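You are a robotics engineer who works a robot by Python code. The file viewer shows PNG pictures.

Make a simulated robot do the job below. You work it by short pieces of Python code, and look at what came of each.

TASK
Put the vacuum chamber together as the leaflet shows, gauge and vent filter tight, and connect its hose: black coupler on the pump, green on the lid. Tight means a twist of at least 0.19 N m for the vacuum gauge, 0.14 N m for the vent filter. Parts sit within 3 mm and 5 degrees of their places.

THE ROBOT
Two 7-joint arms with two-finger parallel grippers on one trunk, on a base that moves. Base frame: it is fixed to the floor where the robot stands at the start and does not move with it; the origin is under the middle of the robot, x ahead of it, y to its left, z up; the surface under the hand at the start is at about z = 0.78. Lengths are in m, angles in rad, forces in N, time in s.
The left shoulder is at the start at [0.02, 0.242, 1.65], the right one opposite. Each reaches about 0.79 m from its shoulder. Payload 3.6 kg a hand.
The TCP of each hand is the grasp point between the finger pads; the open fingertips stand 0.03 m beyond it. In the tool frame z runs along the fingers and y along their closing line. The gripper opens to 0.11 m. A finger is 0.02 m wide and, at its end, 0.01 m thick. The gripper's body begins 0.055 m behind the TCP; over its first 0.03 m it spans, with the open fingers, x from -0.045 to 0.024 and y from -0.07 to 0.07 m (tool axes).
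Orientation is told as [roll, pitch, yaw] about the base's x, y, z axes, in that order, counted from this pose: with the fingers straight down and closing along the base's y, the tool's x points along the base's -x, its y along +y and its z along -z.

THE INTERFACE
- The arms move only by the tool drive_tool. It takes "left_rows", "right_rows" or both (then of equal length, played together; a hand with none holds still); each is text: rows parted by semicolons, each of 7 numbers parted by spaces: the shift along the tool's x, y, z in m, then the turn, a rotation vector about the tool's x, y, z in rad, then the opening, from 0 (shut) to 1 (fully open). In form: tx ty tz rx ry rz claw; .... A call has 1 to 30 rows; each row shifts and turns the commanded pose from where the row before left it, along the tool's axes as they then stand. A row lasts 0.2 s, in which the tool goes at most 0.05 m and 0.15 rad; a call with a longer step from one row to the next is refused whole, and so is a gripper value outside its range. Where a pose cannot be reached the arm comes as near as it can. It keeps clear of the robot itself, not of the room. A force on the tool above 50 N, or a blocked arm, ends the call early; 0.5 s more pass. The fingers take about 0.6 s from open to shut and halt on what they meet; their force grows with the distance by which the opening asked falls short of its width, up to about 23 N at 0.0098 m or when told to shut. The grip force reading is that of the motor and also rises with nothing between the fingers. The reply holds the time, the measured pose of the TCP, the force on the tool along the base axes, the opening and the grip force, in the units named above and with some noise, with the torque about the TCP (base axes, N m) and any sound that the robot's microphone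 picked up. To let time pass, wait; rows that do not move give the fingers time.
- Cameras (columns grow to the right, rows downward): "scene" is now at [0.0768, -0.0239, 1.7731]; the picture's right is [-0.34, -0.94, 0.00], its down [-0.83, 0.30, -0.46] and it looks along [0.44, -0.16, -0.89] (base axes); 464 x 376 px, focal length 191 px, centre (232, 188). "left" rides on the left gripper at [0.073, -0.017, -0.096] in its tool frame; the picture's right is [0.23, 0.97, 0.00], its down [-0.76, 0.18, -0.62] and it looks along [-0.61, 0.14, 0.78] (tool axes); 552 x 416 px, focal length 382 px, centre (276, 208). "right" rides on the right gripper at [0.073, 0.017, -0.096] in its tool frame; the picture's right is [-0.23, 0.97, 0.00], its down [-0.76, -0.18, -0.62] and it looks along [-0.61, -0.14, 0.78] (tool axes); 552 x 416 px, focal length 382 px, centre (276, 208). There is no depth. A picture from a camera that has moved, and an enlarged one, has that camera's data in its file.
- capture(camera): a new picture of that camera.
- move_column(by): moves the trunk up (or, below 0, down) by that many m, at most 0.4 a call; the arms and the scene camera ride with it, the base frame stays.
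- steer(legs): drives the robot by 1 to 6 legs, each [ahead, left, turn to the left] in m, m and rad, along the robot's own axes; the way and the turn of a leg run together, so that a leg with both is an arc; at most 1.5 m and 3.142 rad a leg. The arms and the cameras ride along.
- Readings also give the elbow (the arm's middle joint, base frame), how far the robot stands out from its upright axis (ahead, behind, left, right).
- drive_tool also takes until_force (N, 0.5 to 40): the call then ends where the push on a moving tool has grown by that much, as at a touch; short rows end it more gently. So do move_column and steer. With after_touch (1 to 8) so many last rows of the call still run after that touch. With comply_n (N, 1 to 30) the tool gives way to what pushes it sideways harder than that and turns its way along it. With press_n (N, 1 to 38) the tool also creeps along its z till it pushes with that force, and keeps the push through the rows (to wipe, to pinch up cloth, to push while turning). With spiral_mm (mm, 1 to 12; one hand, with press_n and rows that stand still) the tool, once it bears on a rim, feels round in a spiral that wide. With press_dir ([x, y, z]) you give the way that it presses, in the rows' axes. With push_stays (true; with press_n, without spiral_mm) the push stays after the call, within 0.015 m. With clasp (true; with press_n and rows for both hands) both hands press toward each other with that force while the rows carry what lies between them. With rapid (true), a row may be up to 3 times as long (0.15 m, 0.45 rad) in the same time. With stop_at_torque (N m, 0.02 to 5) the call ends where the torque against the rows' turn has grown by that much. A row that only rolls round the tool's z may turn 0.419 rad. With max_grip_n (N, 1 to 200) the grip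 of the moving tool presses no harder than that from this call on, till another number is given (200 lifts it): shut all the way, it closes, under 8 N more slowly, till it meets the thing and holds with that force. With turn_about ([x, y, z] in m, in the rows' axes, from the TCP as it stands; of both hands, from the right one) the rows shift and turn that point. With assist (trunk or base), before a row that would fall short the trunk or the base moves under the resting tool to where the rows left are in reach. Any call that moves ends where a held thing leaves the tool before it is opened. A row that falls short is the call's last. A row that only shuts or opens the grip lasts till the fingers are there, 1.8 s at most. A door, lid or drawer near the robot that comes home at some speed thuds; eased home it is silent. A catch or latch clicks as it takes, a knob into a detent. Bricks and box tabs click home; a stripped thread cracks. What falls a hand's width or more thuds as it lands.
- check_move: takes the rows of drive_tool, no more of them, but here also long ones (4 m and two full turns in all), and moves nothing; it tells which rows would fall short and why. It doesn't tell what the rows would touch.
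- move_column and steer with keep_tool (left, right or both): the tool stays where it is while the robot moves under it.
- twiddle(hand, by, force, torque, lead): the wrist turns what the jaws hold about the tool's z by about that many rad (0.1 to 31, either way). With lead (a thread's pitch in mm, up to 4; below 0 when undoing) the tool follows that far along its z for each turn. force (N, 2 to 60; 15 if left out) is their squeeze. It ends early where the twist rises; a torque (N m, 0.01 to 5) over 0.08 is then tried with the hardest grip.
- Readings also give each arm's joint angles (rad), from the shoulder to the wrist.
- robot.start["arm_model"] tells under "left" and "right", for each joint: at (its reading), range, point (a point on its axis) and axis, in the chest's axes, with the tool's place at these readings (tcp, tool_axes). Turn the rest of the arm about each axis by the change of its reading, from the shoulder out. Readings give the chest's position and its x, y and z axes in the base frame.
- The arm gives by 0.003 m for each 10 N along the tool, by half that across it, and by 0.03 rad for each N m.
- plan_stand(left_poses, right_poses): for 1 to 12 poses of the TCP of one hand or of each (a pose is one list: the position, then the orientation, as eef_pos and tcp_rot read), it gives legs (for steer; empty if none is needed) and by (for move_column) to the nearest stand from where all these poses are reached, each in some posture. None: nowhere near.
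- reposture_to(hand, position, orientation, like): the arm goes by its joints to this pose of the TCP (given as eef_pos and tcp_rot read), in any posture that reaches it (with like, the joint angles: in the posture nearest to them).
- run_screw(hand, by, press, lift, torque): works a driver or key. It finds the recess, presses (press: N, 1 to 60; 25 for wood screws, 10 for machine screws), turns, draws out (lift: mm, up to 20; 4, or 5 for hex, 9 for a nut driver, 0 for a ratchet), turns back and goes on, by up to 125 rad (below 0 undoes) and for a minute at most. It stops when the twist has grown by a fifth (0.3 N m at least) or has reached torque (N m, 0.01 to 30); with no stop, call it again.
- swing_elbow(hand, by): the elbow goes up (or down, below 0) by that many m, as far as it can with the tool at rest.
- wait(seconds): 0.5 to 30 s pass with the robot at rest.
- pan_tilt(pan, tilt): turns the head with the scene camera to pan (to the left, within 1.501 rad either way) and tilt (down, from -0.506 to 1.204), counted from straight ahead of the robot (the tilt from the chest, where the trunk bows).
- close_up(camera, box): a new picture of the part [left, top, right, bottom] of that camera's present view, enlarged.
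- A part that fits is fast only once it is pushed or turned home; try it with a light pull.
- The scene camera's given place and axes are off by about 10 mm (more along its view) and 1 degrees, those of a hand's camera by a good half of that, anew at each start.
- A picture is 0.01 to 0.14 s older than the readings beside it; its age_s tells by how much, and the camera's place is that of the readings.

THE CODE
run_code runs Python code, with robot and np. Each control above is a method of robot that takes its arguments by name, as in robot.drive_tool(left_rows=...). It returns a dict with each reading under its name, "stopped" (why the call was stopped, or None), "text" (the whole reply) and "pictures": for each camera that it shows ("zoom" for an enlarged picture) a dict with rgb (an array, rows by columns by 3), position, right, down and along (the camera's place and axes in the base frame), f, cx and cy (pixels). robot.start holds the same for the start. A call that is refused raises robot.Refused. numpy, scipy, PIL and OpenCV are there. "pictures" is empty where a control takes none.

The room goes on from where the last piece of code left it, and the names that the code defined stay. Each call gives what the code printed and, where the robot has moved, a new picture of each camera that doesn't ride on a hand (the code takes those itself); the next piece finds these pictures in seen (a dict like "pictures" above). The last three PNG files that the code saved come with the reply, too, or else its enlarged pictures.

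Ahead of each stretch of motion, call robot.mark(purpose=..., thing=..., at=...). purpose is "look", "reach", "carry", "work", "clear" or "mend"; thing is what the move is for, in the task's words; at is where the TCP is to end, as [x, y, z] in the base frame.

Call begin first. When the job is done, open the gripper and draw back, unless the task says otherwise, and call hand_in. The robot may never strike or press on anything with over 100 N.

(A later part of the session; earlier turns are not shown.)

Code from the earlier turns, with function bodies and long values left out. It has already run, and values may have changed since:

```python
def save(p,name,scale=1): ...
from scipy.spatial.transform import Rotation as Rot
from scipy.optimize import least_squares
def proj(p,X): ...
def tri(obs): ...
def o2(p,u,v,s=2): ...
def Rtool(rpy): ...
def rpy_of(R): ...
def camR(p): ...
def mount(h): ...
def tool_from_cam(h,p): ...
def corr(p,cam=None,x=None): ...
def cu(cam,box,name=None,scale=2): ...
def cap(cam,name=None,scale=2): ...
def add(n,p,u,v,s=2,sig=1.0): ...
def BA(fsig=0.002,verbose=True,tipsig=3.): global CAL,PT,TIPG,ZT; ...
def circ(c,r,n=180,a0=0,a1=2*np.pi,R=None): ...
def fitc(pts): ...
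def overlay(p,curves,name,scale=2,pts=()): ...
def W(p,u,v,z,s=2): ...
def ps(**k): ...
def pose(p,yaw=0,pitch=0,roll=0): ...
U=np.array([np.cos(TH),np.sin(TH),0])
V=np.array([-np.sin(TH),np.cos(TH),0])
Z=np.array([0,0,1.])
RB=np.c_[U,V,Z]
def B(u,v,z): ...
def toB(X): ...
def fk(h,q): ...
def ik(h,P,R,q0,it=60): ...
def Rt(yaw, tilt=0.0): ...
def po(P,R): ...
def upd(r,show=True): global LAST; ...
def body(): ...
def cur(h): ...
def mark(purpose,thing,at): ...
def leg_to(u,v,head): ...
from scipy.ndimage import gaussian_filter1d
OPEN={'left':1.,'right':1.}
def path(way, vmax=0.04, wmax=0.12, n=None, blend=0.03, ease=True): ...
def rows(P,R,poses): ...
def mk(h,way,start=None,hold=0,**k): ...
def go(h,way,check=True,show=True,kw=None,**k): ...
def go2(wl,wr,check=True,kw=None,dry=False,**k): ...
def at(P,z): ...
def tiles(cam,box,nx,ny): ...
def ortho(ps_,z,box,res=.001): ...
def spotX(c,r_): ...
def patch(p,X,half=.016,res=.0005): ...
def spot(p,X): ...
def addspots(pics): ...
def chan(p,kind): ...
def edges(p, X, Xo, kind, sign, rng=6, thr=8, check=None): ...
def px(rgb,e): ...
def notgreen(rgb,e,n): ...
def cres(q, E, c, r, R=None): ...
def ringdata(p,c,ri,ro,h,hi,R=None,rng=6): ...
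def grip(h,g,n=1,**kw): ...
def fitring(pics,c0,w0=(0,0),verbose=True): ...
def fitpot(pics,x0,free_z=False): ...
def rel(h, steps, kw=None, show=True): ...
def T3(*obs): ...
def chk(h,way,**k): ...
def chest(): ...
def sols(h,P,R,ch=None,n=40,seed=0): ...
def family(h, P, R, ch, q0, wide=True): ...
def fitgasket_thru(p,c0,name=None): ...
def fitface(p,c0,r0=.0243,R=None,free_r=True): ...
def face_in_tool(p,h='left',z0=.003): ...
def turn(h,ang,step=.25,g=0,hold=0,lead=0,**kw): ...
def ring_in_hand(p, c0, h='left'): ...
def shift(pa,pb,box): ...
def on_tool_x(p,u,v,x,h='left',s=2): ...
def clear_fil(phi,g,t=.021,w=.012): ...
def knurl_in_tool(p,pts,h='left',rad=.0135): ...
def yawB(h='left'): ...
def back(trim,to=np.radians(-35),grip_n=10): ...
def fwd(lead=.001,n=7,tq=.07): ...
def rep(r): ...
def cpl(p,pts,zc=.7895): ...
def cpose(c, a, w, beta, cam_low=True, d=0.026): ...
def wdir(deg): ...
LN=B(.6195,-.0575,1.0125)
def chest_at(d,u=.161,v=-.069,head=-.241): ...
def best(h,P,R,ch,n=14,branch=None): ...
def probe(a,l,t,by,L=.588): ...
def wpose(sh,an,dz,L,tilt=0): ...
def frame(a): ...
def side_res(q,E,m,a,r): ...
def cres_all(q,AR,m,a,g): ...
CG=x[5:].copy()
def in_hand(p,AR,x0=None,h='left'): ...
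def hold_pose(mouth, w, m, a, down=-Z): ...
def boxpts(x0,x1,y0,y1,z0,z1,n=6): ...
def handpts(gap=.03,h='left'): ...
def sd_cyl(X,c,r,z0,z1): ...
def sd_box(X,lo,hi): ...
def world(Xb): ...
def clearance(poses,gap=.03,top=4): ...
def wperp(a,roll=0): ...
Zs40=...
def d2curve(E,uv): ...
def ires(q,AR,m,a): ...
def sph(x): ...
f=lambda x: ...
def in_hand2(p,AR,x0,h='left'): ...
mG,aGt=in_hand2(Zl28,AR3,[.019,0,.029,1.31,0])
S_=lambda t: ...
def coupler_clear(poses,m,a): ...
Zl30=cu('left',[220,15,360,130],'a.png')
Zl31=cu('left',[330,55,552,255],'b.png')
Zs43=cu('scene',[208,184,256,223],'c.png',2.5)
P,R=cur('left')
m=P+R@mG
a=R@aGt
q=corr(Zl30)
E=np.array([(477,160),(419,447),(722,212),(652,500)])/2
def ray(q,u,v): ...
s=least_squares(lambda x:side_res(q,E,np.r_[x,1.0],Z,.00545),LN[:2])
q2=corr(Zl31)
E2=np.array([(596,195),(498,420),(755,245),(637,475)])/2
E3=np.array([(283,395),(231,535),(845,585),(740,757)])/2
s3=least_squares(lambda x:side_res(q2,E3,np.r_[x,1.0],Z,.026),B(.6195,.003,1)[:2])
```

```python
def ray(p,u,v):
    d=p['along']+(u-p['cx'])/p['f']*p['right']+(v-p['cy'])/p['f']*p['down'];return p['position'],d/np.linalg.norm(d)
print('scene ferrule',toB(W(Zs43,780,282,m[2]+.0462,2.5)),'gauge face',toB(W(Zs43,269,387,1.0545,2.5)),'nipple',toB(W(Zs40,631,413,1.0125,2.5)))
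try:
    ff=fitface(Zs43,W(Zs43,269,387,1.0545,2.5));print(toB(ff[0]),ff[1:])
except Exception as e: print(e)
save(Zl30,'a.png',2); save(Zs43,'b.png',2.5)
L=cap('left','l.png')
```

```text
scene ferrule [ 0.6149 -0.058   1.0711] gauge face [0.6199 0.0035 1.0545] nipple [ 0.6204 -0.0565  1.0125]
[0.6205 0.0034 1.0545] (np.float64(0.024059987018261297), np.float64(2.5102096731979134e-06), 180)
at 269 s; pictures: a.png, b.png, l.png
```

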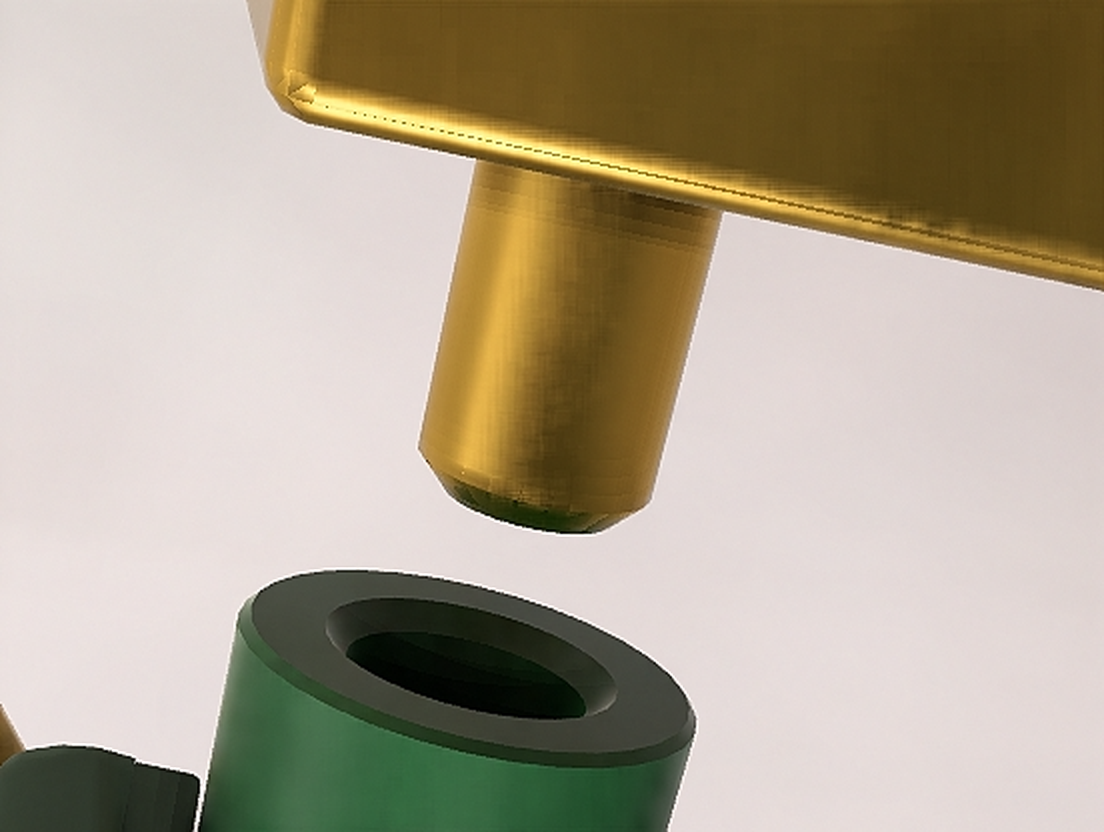

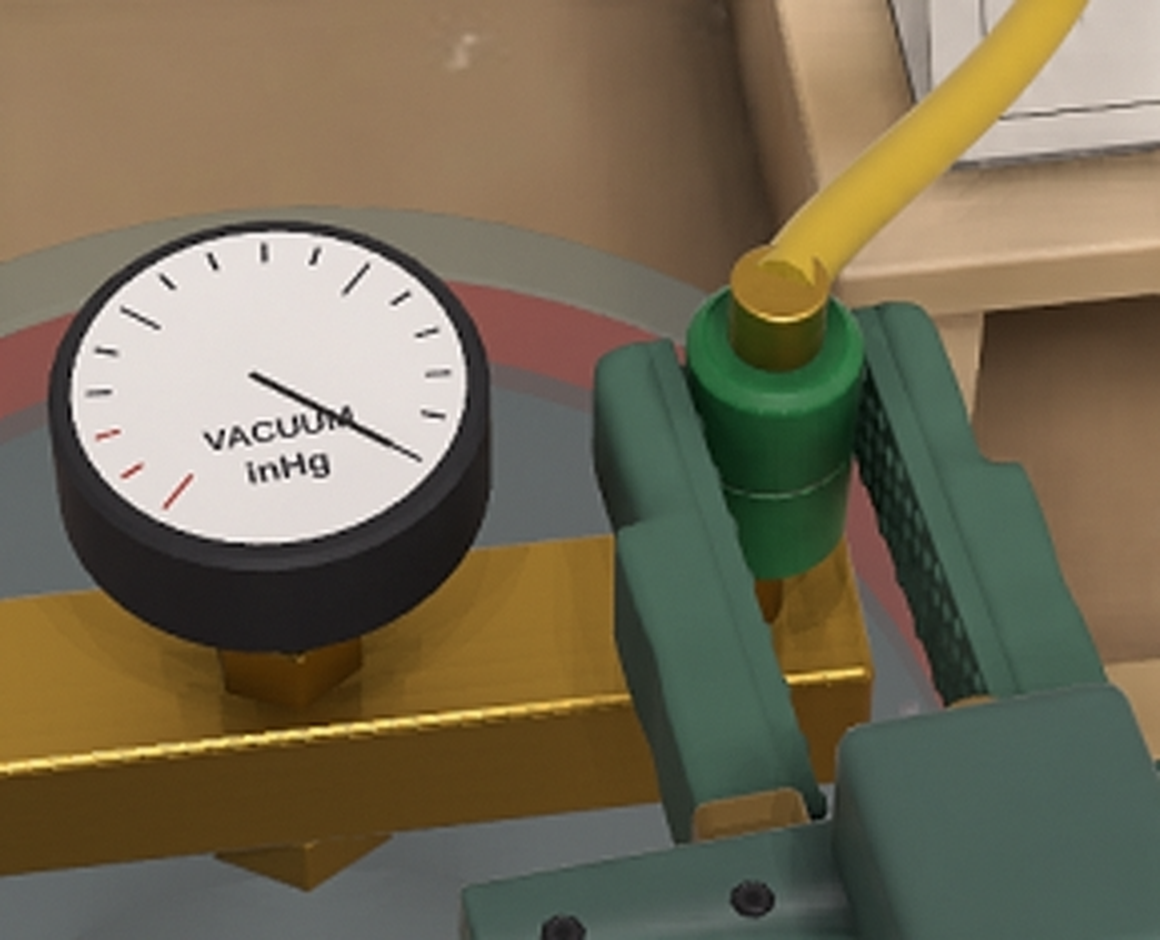

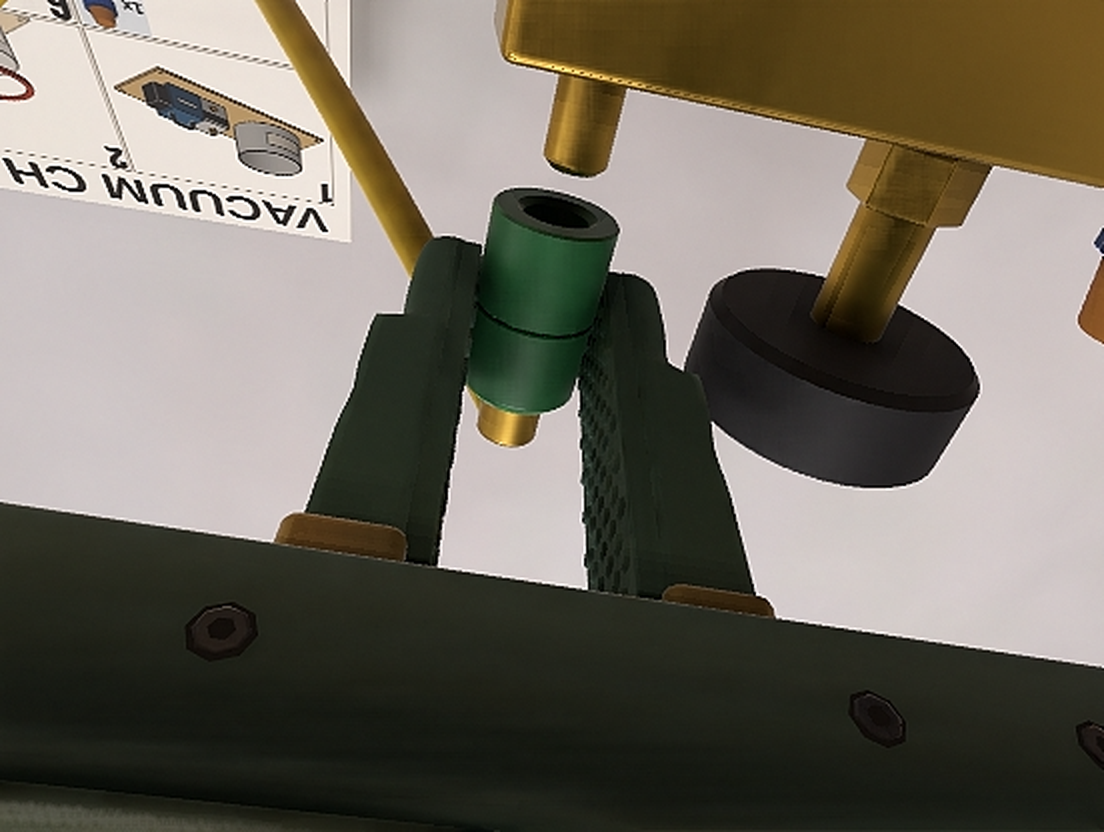

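```python
q=corr(Zl30)
Nl=B(.6199,-.056,1.0125)
# nipple top arc (near side) from silhouette against the wall
g=Zl30['rgb'].astype(float); blue=g[...,2]
pts=[]
for u in range(228,302,3):
    col=gaussian_filter1d(blue[230:282,u],.7); k=np.argmax(np.diff(col)); d=np.diff(col); 
    off=(d[k-1]-d[k+1])/(2*(d[k-1]-2*d[k]+d[k+1])); pts.append((u+.5,230+k+1+off))
Et=np.array(pts)
s=least_squares(lambda y:cres(q,Et,np.r_[Nl[:2],y[0]],y[1]),[1.0125,.0043],loss='soft_l1',f_scale=.0001);print('nipple top z,r',s.x,np.round(s.fun*1e3,2))
ztop=s.x[0]
# coupler mouth: chamfered bore edge + sides
Es=np.array([(236,625),(200,825),(696,722),(668,828)])/2
s2=least_squares(lambda x:side_res(q,Es,np.r_[x,1.03],Z,.011),m[:2]);print('coupler from sides',toB(np.r_[s2.x,1.03]),s2.fun)
Eb=np.array([(326,623),(345,604),(400,597),(500,612),(580,650),(616,693),(600,712),(540,718),(450,702),(370,670)])/2
s3=least_squares(lambda y:cres(q,Eb,np.r_[s2.x,y[0]],y[1]),[1.025,.0068]);print('mouth z,r',s3.x,np.round(s3.fun*1e3,2))
s4=least_squares(lambda y:cres(q,Eb,y[:3],s3.x[1]),np.r_[s2.x,s3.x[0]]);print('mouth',toB(s4.x))
Ml=np.r_[s2.x,s3.x[0]]; Nl[2]=ztop
print('left cam: mouth - nipple top',toB(Ml)-toB(Nl))
# scene
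qs=corr(Zs43);print('scene cam',toB(qs['position']))
Ns=B(.6205,-.0566,1.0125)
for dz in (.010,.011,.012,.013,.014):
    F=W(Zs43,780,282,1.0125+dz+.0462,2.5); print(dz,toB(F)-toB(Ns))
overlay(Zl30,[circ(Nl,s.x[1]),circ(Ml,s3.x[1]),circ(Ml,.011),circ(np.r_[Nl[:2],Ml[2]],.0055)],'a.png')
```

```text
nipple top z,r [1.0174 0.004 ] [ 0.04 -0.02  0.01  0.07  0.    0.01 -0.02 -0.03 -0.01  0.01  0.07  0.08 -0.05  0.05 -0.09  0.03 -0.09  0.    0.01 -0.03 -0.04 -0.04 -0.01  0.03 -0.01]
coupler from sides [ 0.6176 -0.0575  1.03  ] [-0.  0. -0.  0.]
mouth z,r [1.0242 0.007 ] [-0.12 -0.01  0.06  0.22 -0.34  0.01  0.3   0.23 -0.09 -0.27]
mouth [ 0.6175 -0.0574  1.0242]
left cam: mouth - nipple top [-0.0023 -0.0015  0.0067]
scene cam [0.2733 0.016  1.4965]
0.01 [-0.0036 -0.0019  0.0562]
0.011 [-0.0044 -0.0017  0.0572]
0.012 [-0.0052 -0.0015  0.0582]
0.013 [-0.006  -0.0013  0.0592]
0.014 [-0.0068 -0.0012  0.0602]
at 269 s; pictures: a.png
```

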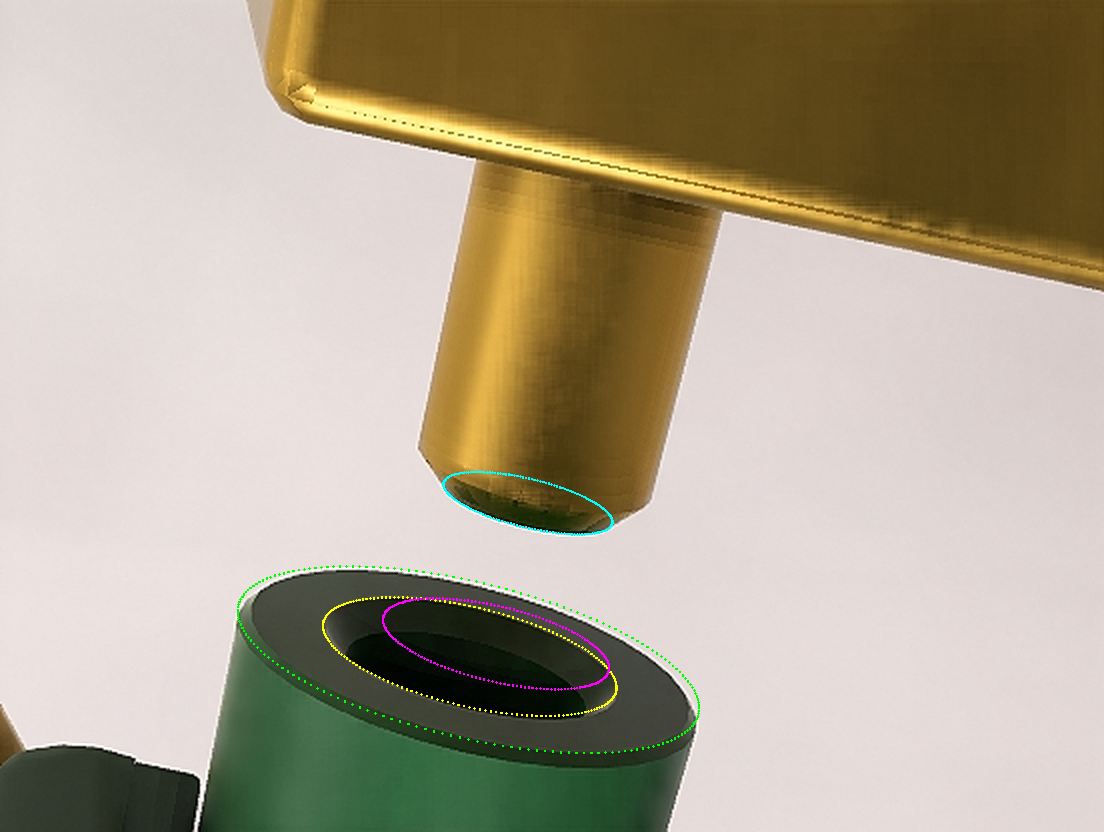

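```python
r=rel('left',[(U*.0017+V*.0015-Z*.002,),(-Z*.002,),(np.zeros(3),)])
print(r['text'][:900])
q0=corr(cap('left'))
P,R=cur('left'); m=P+R@mG
uv=proj(q0,m)[0]; print(uv)
Zl32=cu('left',[uv[0]-46,uv[1]-45,uv[0]+46,uv[1]+24],'a.png',2)
qs0=corr(cap('scene')); uv=proj(qs0,m+Z*.02)[0]
Zs44=cu('scene',[uv[0]-50,uv[1]-30,uv[0]+27,uv[1]+32],'b.png',2.5)
print(toB(P),toB(m))
```

```text
t 269.5 stopped: None
   left joints allow a turn about the tool's z of : [5.934, -1.047]
left B [ 0.5949 -0.0588  1.041 ] rpy [ 0.187 -1.491 -0.339] F(B) [-0.8 -0.7 -0.3] T [-0.027 -0.017 -0.01 ] gap 0.021 grip 23.3 q [0.106, 0.098, -0.82, 1.758, -0.773, -1.871, 1.99] elb [0.3642 0.2116 1.0404]
t: 269.5
left_eef_pos: [0.5641, -0.198, 1.041]
left_tcp_rot: [0.187, -1.491, -0.339]
left_contact_force: [-0.9, -0.5, -0.3]
left_ft_torque: [-0.03, -0.01, -0.01]
left_finger_gap: 0.021
left_gripper_force: 23.3
left_joint angles: [0.106, 0.098, -0.82, 1.758, -0.773, -1.871, 1.99]
left_elbow: [0.4039, 0.1194, 1.0404]
right_eef_pos: [0.1301, -0.4154, 1.0139]
right_tcp_rot: [-0.002, -0.003, -0.845]
right_contact_force: [0.9, -0.3, 0.4]
right_ft_torque: [0.05, 0.01, 0.0]
right_finger_gap: 0.0549
right_gripper_force: 0.1
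right_joint angles: [0.552, 1.246, -0.962, 2.29, 1.611, -1.751, 1.515]
right_elbow: [-0.1519, -0.4226, 1.2544]
left joints allow a turn about the tool's z of: [5.934, -1.047]
trunk travel left (down, up): [-0.464, 0.299]
robot x, y, heading: [0.1677, 0.0106, -0.838]
stands out: [0.454, 0.291, 0.316, 0.601]
chest position: [0.1779, -0.0021, 1.3506]
chest axes: [[0.6645, -0.7462
[278.1401 106.7188]
[ 0.5955 -0.0581  1.0422] [ 0.6219 -0.0553  1.0211]
at 270 s; pictures: scene, a.png, b.png
```

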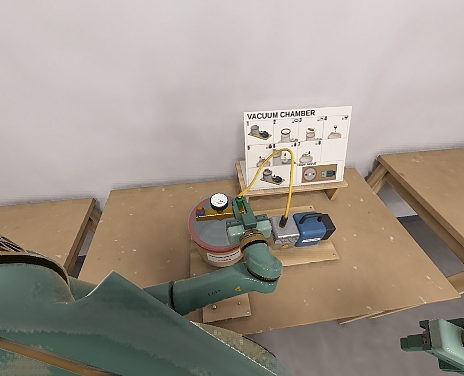

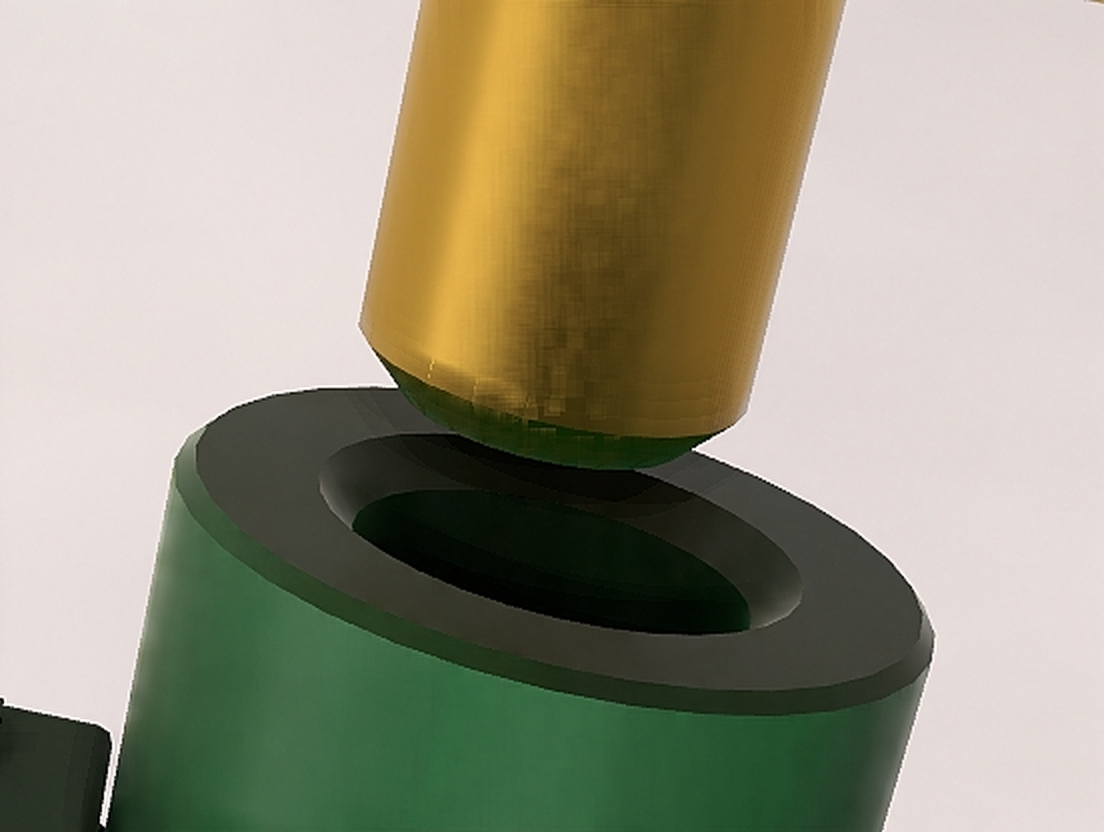

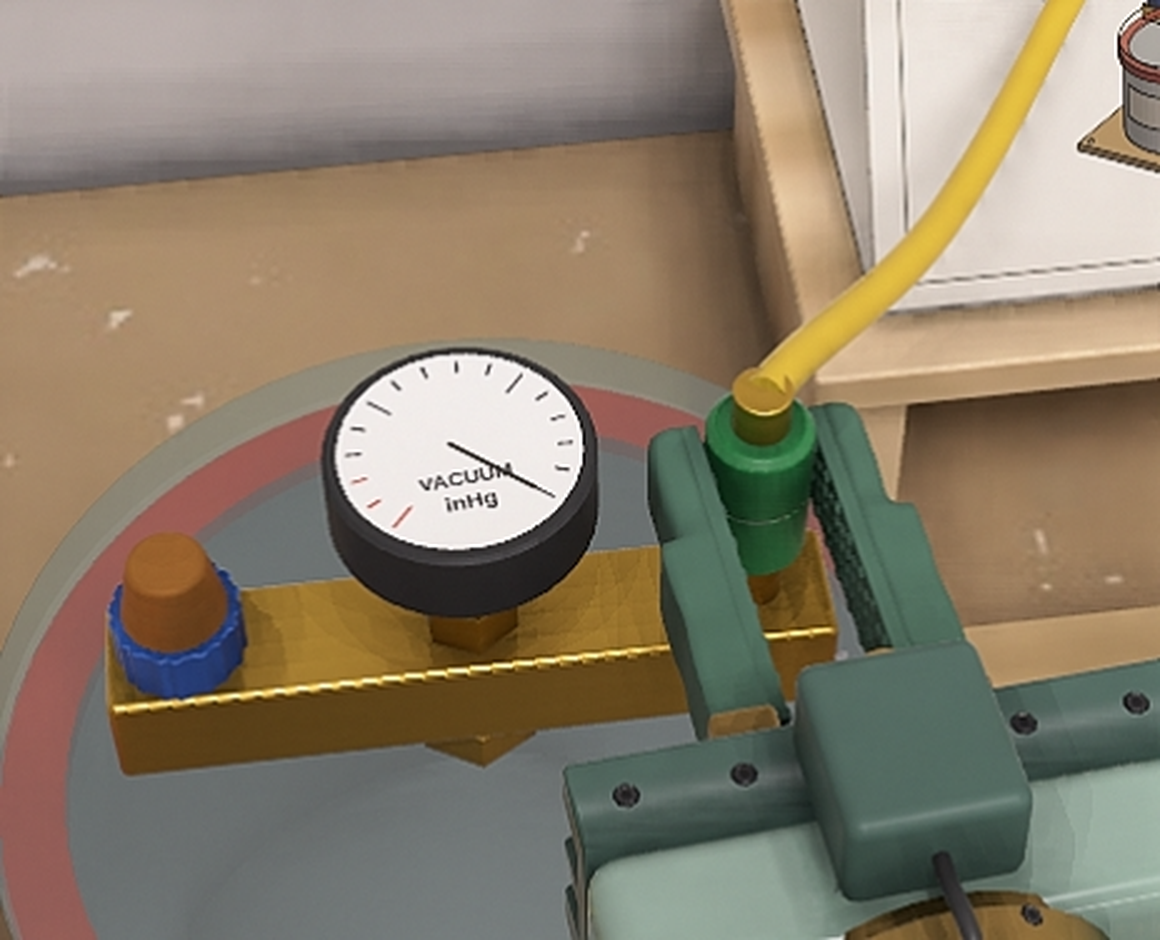

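```python
q=corr(Zl32)
En=np.array([(419,5),(360,322),(843,5),(748,408)])/2
sn=least_squares(lambda x:side_res(q,En,np.r_[x,1.0],Z,.00545),LN[:2]);print('nipple',toB(np.r_[sn.x,1.0]),sn.fun)
Es=np.array([(172,470),(106,825),(934,645),(886,828)])/2
s2=least_squares(lambda x:side_res(q,Es,np.r_[x,1.03],Z,.011),m[:2]);print('coupler',toB(np.r_[s2.x,1.03]),s2.fun)
Eb=np.array([(319,482),(345,447),(420,433),(740,522),(790,565),(802,595),(770,624),(660,633),(520,609),(400,560),(335,512)])/2
s3=least_squares(lambda y:cres(q,Eb,np.r_[s2.x,y[0]],y[1]),[1.025,.0068]);print('mouth z,r',s3.x,np.round(s3.fun*1e3,2))
Et=np.array([(405,398),(450,431),(520,456),(600,469),(660,466)])/2
s=least_squares(lambda y:cres(q,Et,np.r_[sn.x,y[0]],.004),[1.0125]);print('nipple top z',s.x,np.round(s.fun*1e3,2))
dz=s3.x[0]-s.x[0]
print('left',toB(np.r_[s2.x,s3.x[0]])-toB(np.r_[sn.x,s.x[0]]))
ff=fitface(Zs44,W(Zs44,461,452,1.0545,2.5));print('gauge',toB(ff[0]),ff[1:])
for zn in (1.0125,1.0165):
    print(zn,'scene',toB(W(Zs44,763,391,zn+dz+.0462,2.5))-toB(W(Zs40,631,413,zn,2.5)))
overlay(Zl32,[circ(np.r_[sn.x,s.x[0]],.004),circ(np.r_[s2.x,s3.x[0]],s3.x[1]),circ(np.r_[sn.x,s3.x[0]],.007)],'a.png')
```

```text
nipple [ 0.6207 -0.0566  1.    ] [ 0. -0. -0.  0.]
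coupler [ 0.6205 -0.0555  1.03  ] [-0.0001  0.0001 -0.      0.    ]
mouth z,r [1.0203 0.0069] [-0.06  0.12  0.25 -0.29 -0.13  0.12  0.23  0.14  0.04 -0.23 -0.19]
nipple top z [1.0172] [ 0.02  0.03  0.   -0.04  0.01]
left [-0.0002  0.0011  0.0031]
gauge [0.6204 0.0034 1.0545] (np.float64(0.0241087635613717), np.float64(3.2235624212312297e-06), 180)
1.0125 scene [0.001  0.0001 0.0493]
1.0165 scene [0.0007 0.0002 0.0493]
at 270 s; pictures: a.png
```

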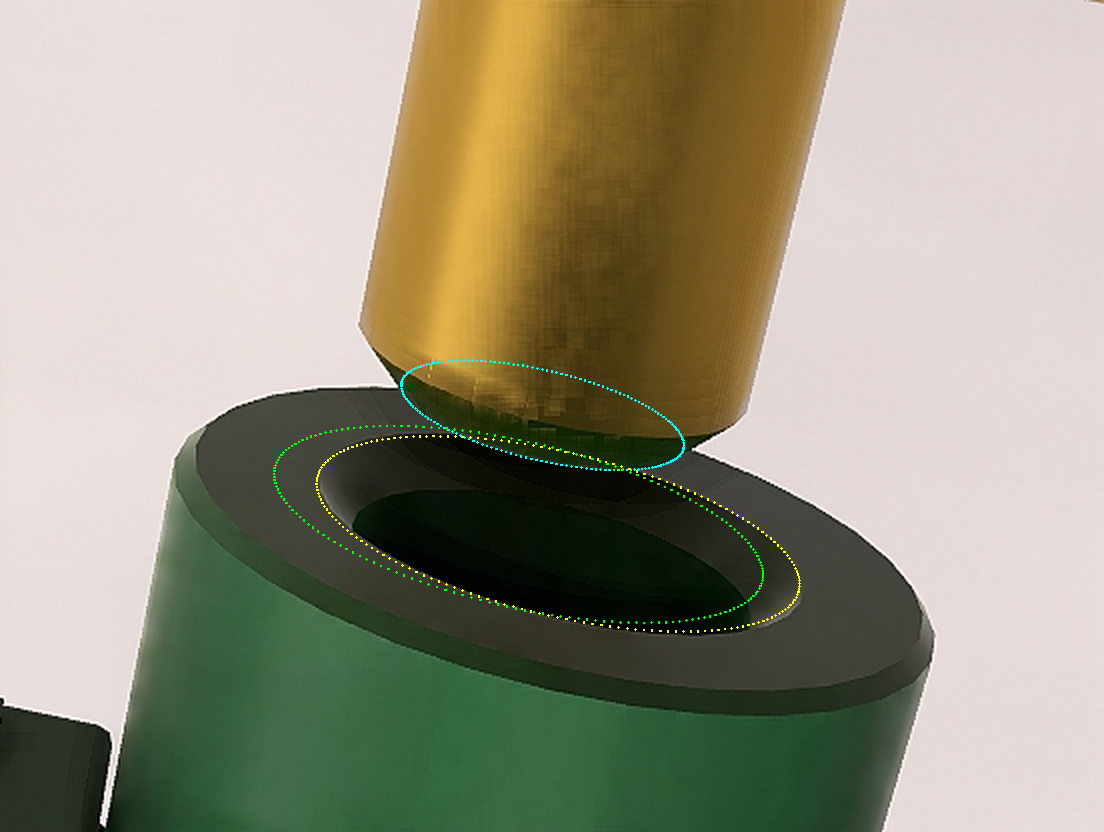

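```python
P,R=cur('left')
mark('work','green coupler',P-Z*.026)
off=-U*.0004-V*.0009
r=rel('left',[(off-Z*.003,)]+[(-Z*.003,)]*10,kw=dict(until_force=25))
print([l for l in r['text'].split('\n') if 'sound' in l.lower() or 'hear' in l.lower() or 'stop' in l.lower()])
P,R=cur('left'); m=P+R@mG;print(toB(m))
L=cap('left','l.png')
qs0=corr(cap('scene')); uv=proj(qs0,m+Z*.02)[0]
Zs45=cu('scene',[uv[0]-50,uv[1]-30,uv[0]+27,uv[1]+32],'b.png',2.5)
```

```text
t 272.3 stopped: stopped in row 11 (left hand): the force on the tool changed by as much as was asked; the commanded pose now lies on the row's line, as far along as the tool got
   left joints allow a turn about the tool's z of : [5.934, -1.047]
   heard : snap
   stopped in row 11 (left hand) : the force on the tool changed by as much as was asked; the commanded pose now lies on the row's line, as far along as the tool got
left B [ 0.5953 -0.0585  1.0232] rpy [ 0.164 -1.507 -0.312] F(B) [-0.8  0.2 -0.3] T [-0.008 -0.053  0.06 ] gap 0.0209 grip 22.5 q [0.101, 0.084, -0.815, 1.672, -0.819, -1.847, 2.059] elb [0.362  0.2107 1.0383]
['heard: snap', "stopped in row 11 (left hand): the force on the tool changed by as much as was asked; the commanded pose now lies on the row's line, as far along as the tool got"]
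[ 0.622  -0.0575  1.0023]
at 272 s; pictures: scene, l.png, b.png
```

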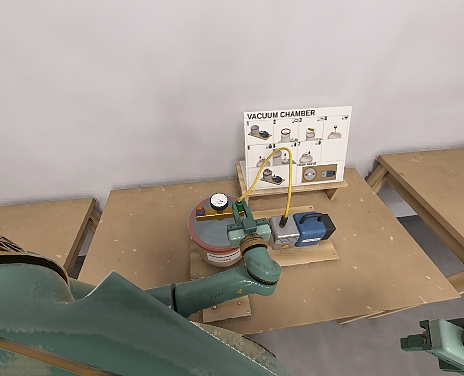

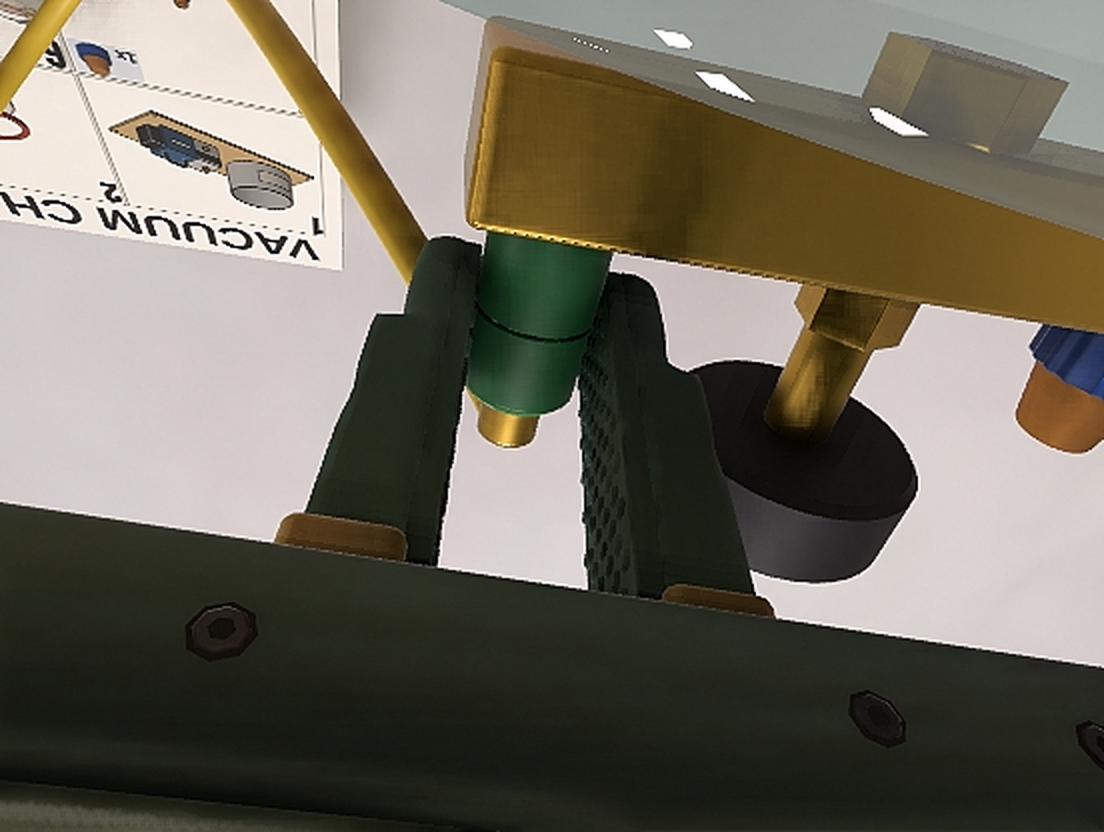

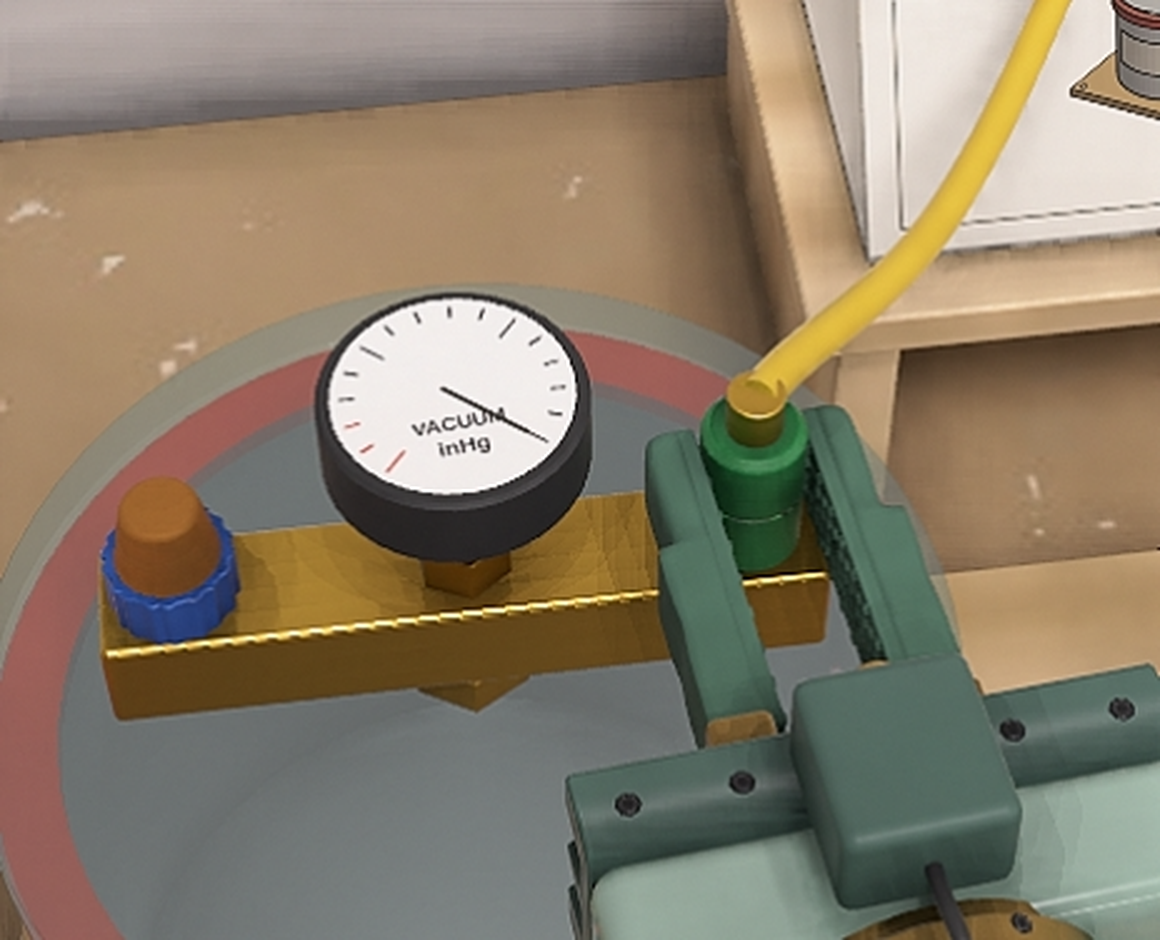

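```python
P,R=cur('left')
tz=R[:,2]; h=np.r_[tz[:2],0]; h/=np.linalg.norm(h)
for back,up,right,pitch in [(.11,.05,.02,0),(.12,.07,.04,0),(.12,.08,.04,.3),(.13,.10,.05,.5)]:
    R2=Rot.from_rotvec(V*pitch).as_matrix()@R
    way=[(P-h*.035+Z*.003,R,.29),(P-h*back+Z*up-V*right,R2,.6)]
    print(back,up,right,pitch,chk('left',way))
    ps_=path([(P,R,.29)]+way)
    print(clearance(ps_,gap=.032))
```

```text
0.11 0.05 0.02 0 ('every row is in reach', 5)
[(('fing', 'gauge'), (0.0112, 0)), (('fing', 'bar'), (0.0161, 0)), (('cam', 'lid'), (0.0361, 0)), (('up', 'lid'), (0.0372, 0))]
0.12 0.07 0.04 0 ('every row is in reach', 6)
[(('fing', 'gauge'), (0.0109, 0)), (('fing', 'bar'), (0.016, 0)), (('cam', 'lid'), (0.0353, 0)), (('up', 'lid'), (0.0366, 0))]
0.12 0.08 0.04 0.3 ("left hand would fall short: row 6 (row 6: the arm would meet the robot's body; short by 0.016 m and 0.035 rad; the last pose is in reach with the trunk moved by 0.05 m; with assist the robot looks for a place from which the rows are in reach)", 6)
[(('fing', 'gauge'), (0.0111, 0)), (('fing', 'bar'), (0.0161, 0)), (('cam', 'lid'), (0.0359, 0)), (('up', 'lid'), (0.0372, 0))]
0.13 0.1 0.05 0.5 ("left hand would fall short: row 6, 7 (row 6: the arm would meet the robot's body; short by 0.027 m and 0.087 rad; the last pose is in reach with the trunk moved by -0.1 m; with assist the robot looks for a place from which the rows are in reach)", 7)
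[(('fing', 'gauge'), (0.0113, 0)), (('fing', 'bar'), (0.0161, 0)), (('cam', 'lid'), (0.0364, 0)), (('up', 'lid'), (0.0376, 0))]
at 272 s; pictures: scene
```

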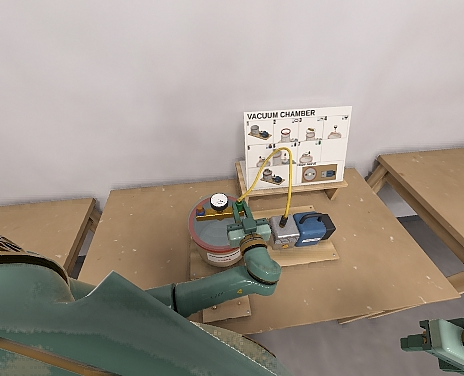

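```python
P,R=cur('left')
way=[(P-h*.035+Z*.003,R,.29),(P-h*.14+Z*.05-V*.035,R,.6)]
t,n=chk('left',way);print(t)
if 'short' in t: way[-1]=(P-h*.12+Z*.07-V*.04,R,.6)
mark('clear','green coupler',way[-1][0])
ps_=[(P,R,.29)]+path([(P,R,.29)]+way)
r=robot.drive_tool(left_rows=rows(P,R,ps_));OPEN['left']=.6;upd(r,'left')
L=cap('left','l.png')
S=cap('scene');qs0=corr(S); uv=proj(qs0,B(.615,-.07,.97))[0]
Zs46=cu('scene',[uv[0]-68,uv[1]-62,uv[0]+80,uv[1]+58],'b.png',2.5)
uv=proj(qs0,B(.62,0,.97))[0]
Zs47=cu('scene',[uv[0]-42,uv[1]-34,uv[0]+42,uv[1]+34],'a.png',2.5)
```

```text
every row is in reach
t 275.5 stopped: None
   left joints allow a turn about the tool's z of : [5.585, 0.0]
left B [ 0.4553 -0.1067  1.0761] rpy [ 0.199 -1.489 -0.35 ] F(B) [ 0.8  1.  -0.4] T [-0.007 -0.012 -0.01 ] gap 0.0659 grip 0.0 q [0.25, -0.061, -1.276, 1.695, -0.248, -2.712, 2.487] elb [0.3609 0.1468 1.0511]
at 276 s; pictures: scene, l.png, b.png, a.png
```

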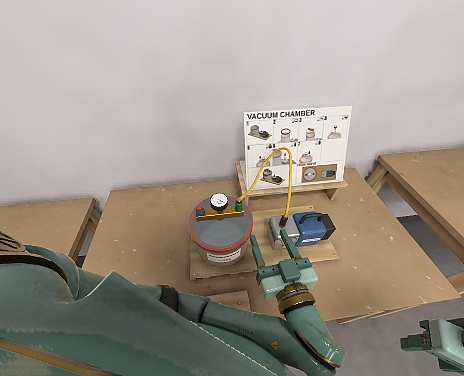

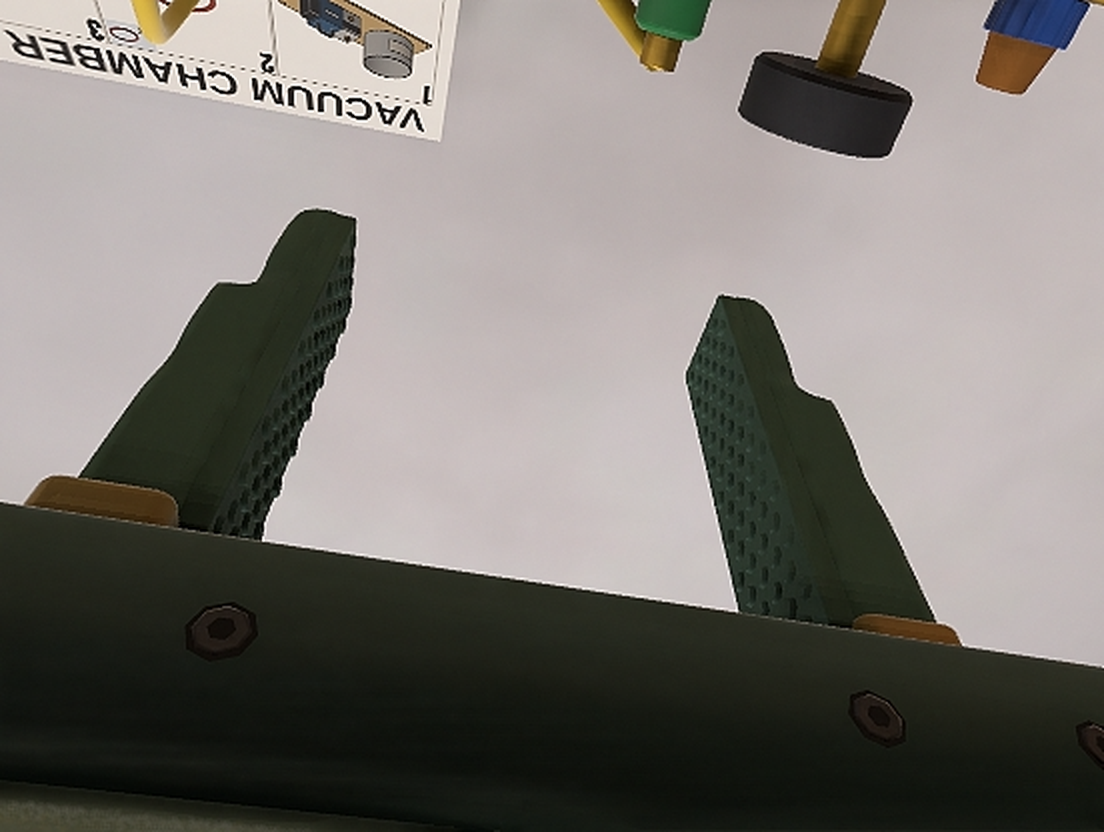

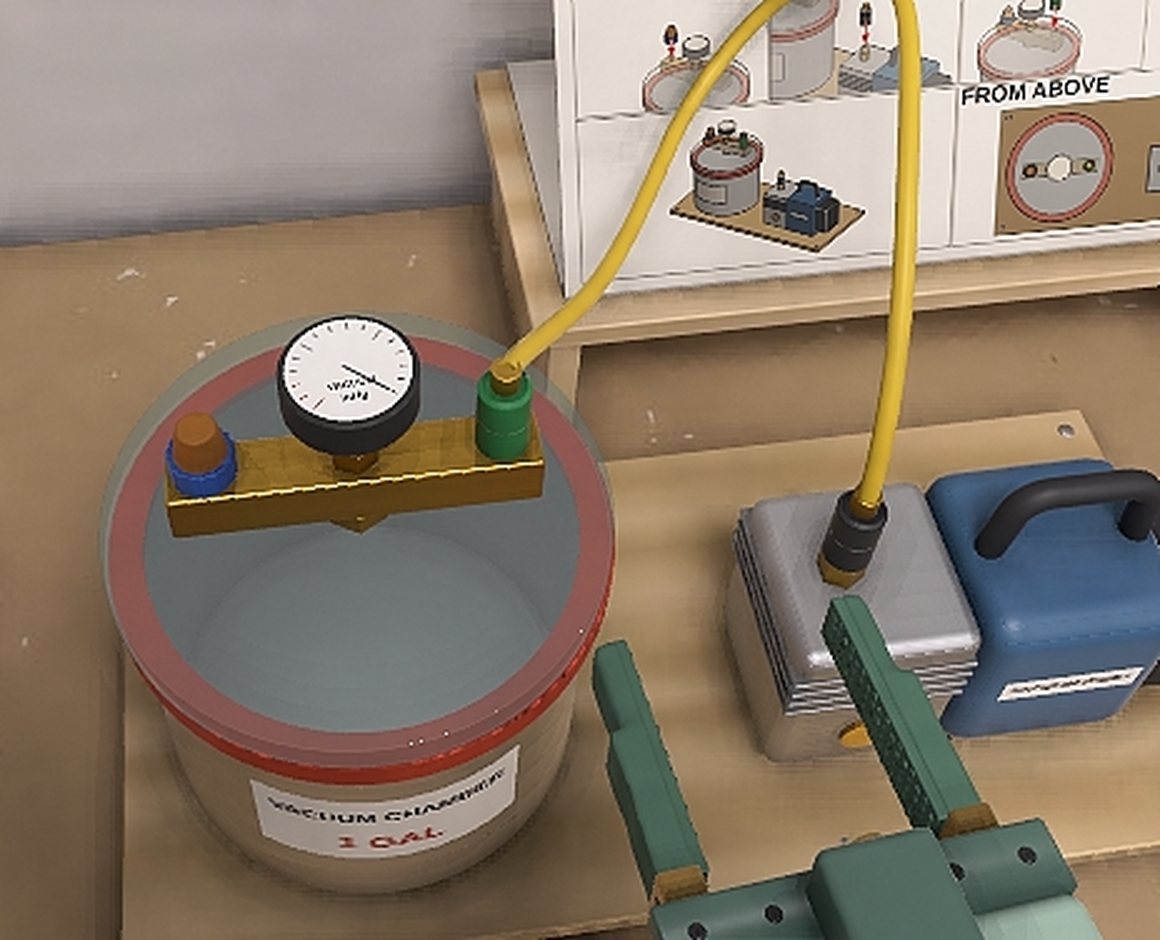

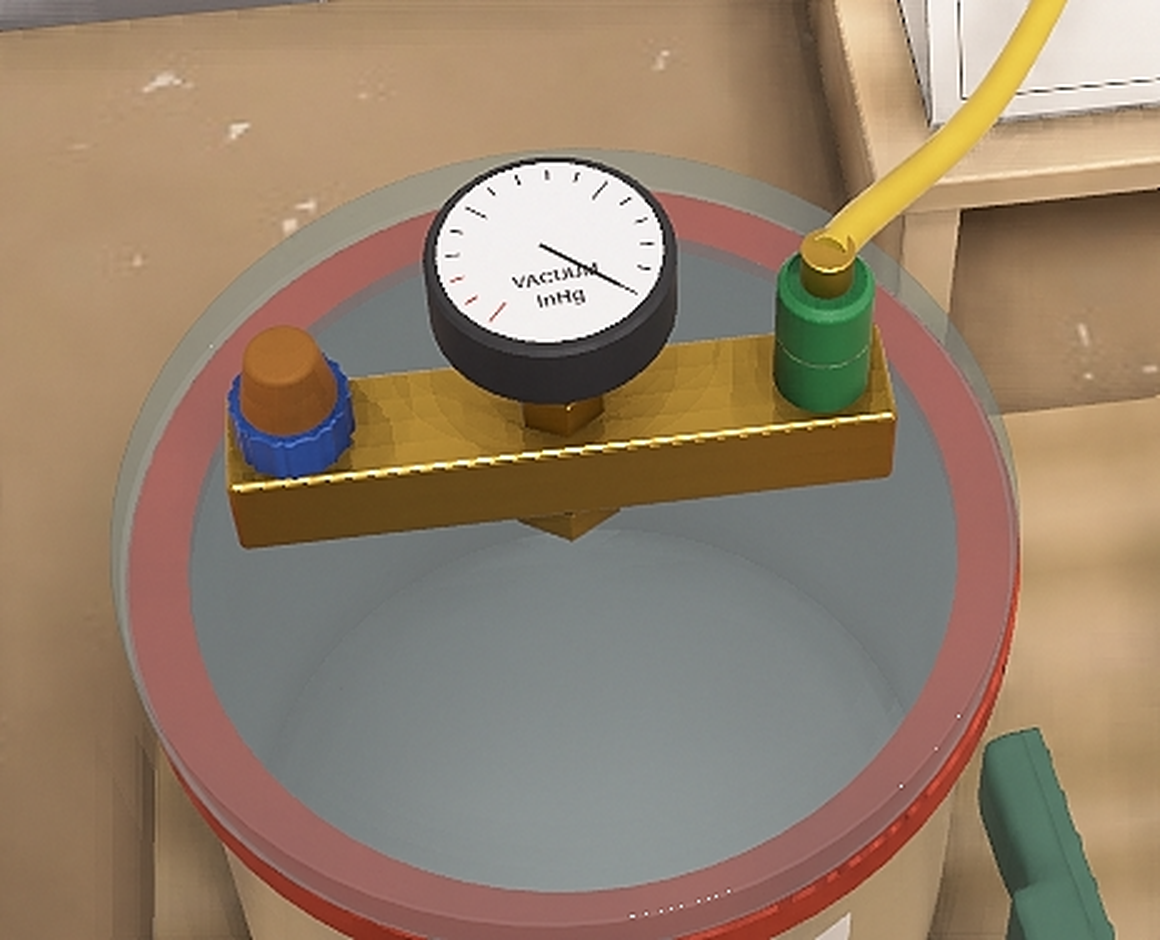

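```python
ff=fitface(Zs47,W(Zs47,552,250,1.0545,2.5));print('gauge',toB(ff[0]),ff[1:])
a_,b_=W(Zs47,234,488,.9965,2.5),W(Zs47,890,414,.9965,2.5);d=toB(a_)-toB(b_);print('bar edge yaw deg',np.degrees(np.arctan2(-d[0],d[1])),toB(a_),toB(b_))
a_,b_=W(Zs46,612,461,.791,2.5),W(Zs46,1076,410,.791,2.5);d=toB(a_)-toB(b_);print('board edge yaw deg',np.degrees(np.arctan2(-d[0],d[1])))
q=corr(Zs47)
# lid's top edge (far half) and gasket's inner edge (near half + sides)
El=np.array([(111,545),(135,440),(211,347),(300,236),(420,170),(700,164),(800,199),(900,264),(965,350),(1003,430)])/2.5
X=circ(B(.6204,.0034,.957),.109);E,N,K=edges(Zs47,X,circ(B(.6204,.0034,.957),.110),'gray',1,rng=5,thr=1.5)
Xg=circ(B(.6204,.0034,.945),.092)
Eg=np.array([(189,560),(205,660),(260,760),(380,852),(560,892),(700,873),(850,785),(935,660),(957,550),(935,440),(700,250),(400,288),(230,432)])/2.5
sg=least_squares(lambda y:cres(q,Eg,np.r_[y[:2],.945],y[2]),np.r_[B(.62,.003,0)[:2],.092],loss='soft_l1',f_scale=.0003);print('gasket inner',toB(np.r_[sg.x[:2],.945]),sg.x[2],np.round(sg.fun*1e3,1))
overlay(Zs47,[circ(ff[0]*[1,1,0]+Z*.957,.109),circ(np.r_[sg.x[:2],.945],sg.x[2])],'a.png',2.5)
Zleaf=cu('scene',[236,100,360,196],'b.png',2.5)
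```

```text
gauge [0.6206 0.0035 1.0545] (np.float64(0.024112065978687022), np.float64(7.570342734006252e-06), 180)
bar edge yaw deg 0.32334015222370177 [0.6079 0.0778 0.9965] [ 0.6087 -0.071   0.9965]
board edge yaw deg 0.09924191591239916
gasket inner [0.6187 0.0019 0.945 ] 0.09237806959404833 [ 1.   0.2 -0.  -0.3 -0.5  0.2  0.  -0.3  0.1  0.5 -0.1 -3.3  0.1]
at 276 s; pictures: a.png, b.png
```

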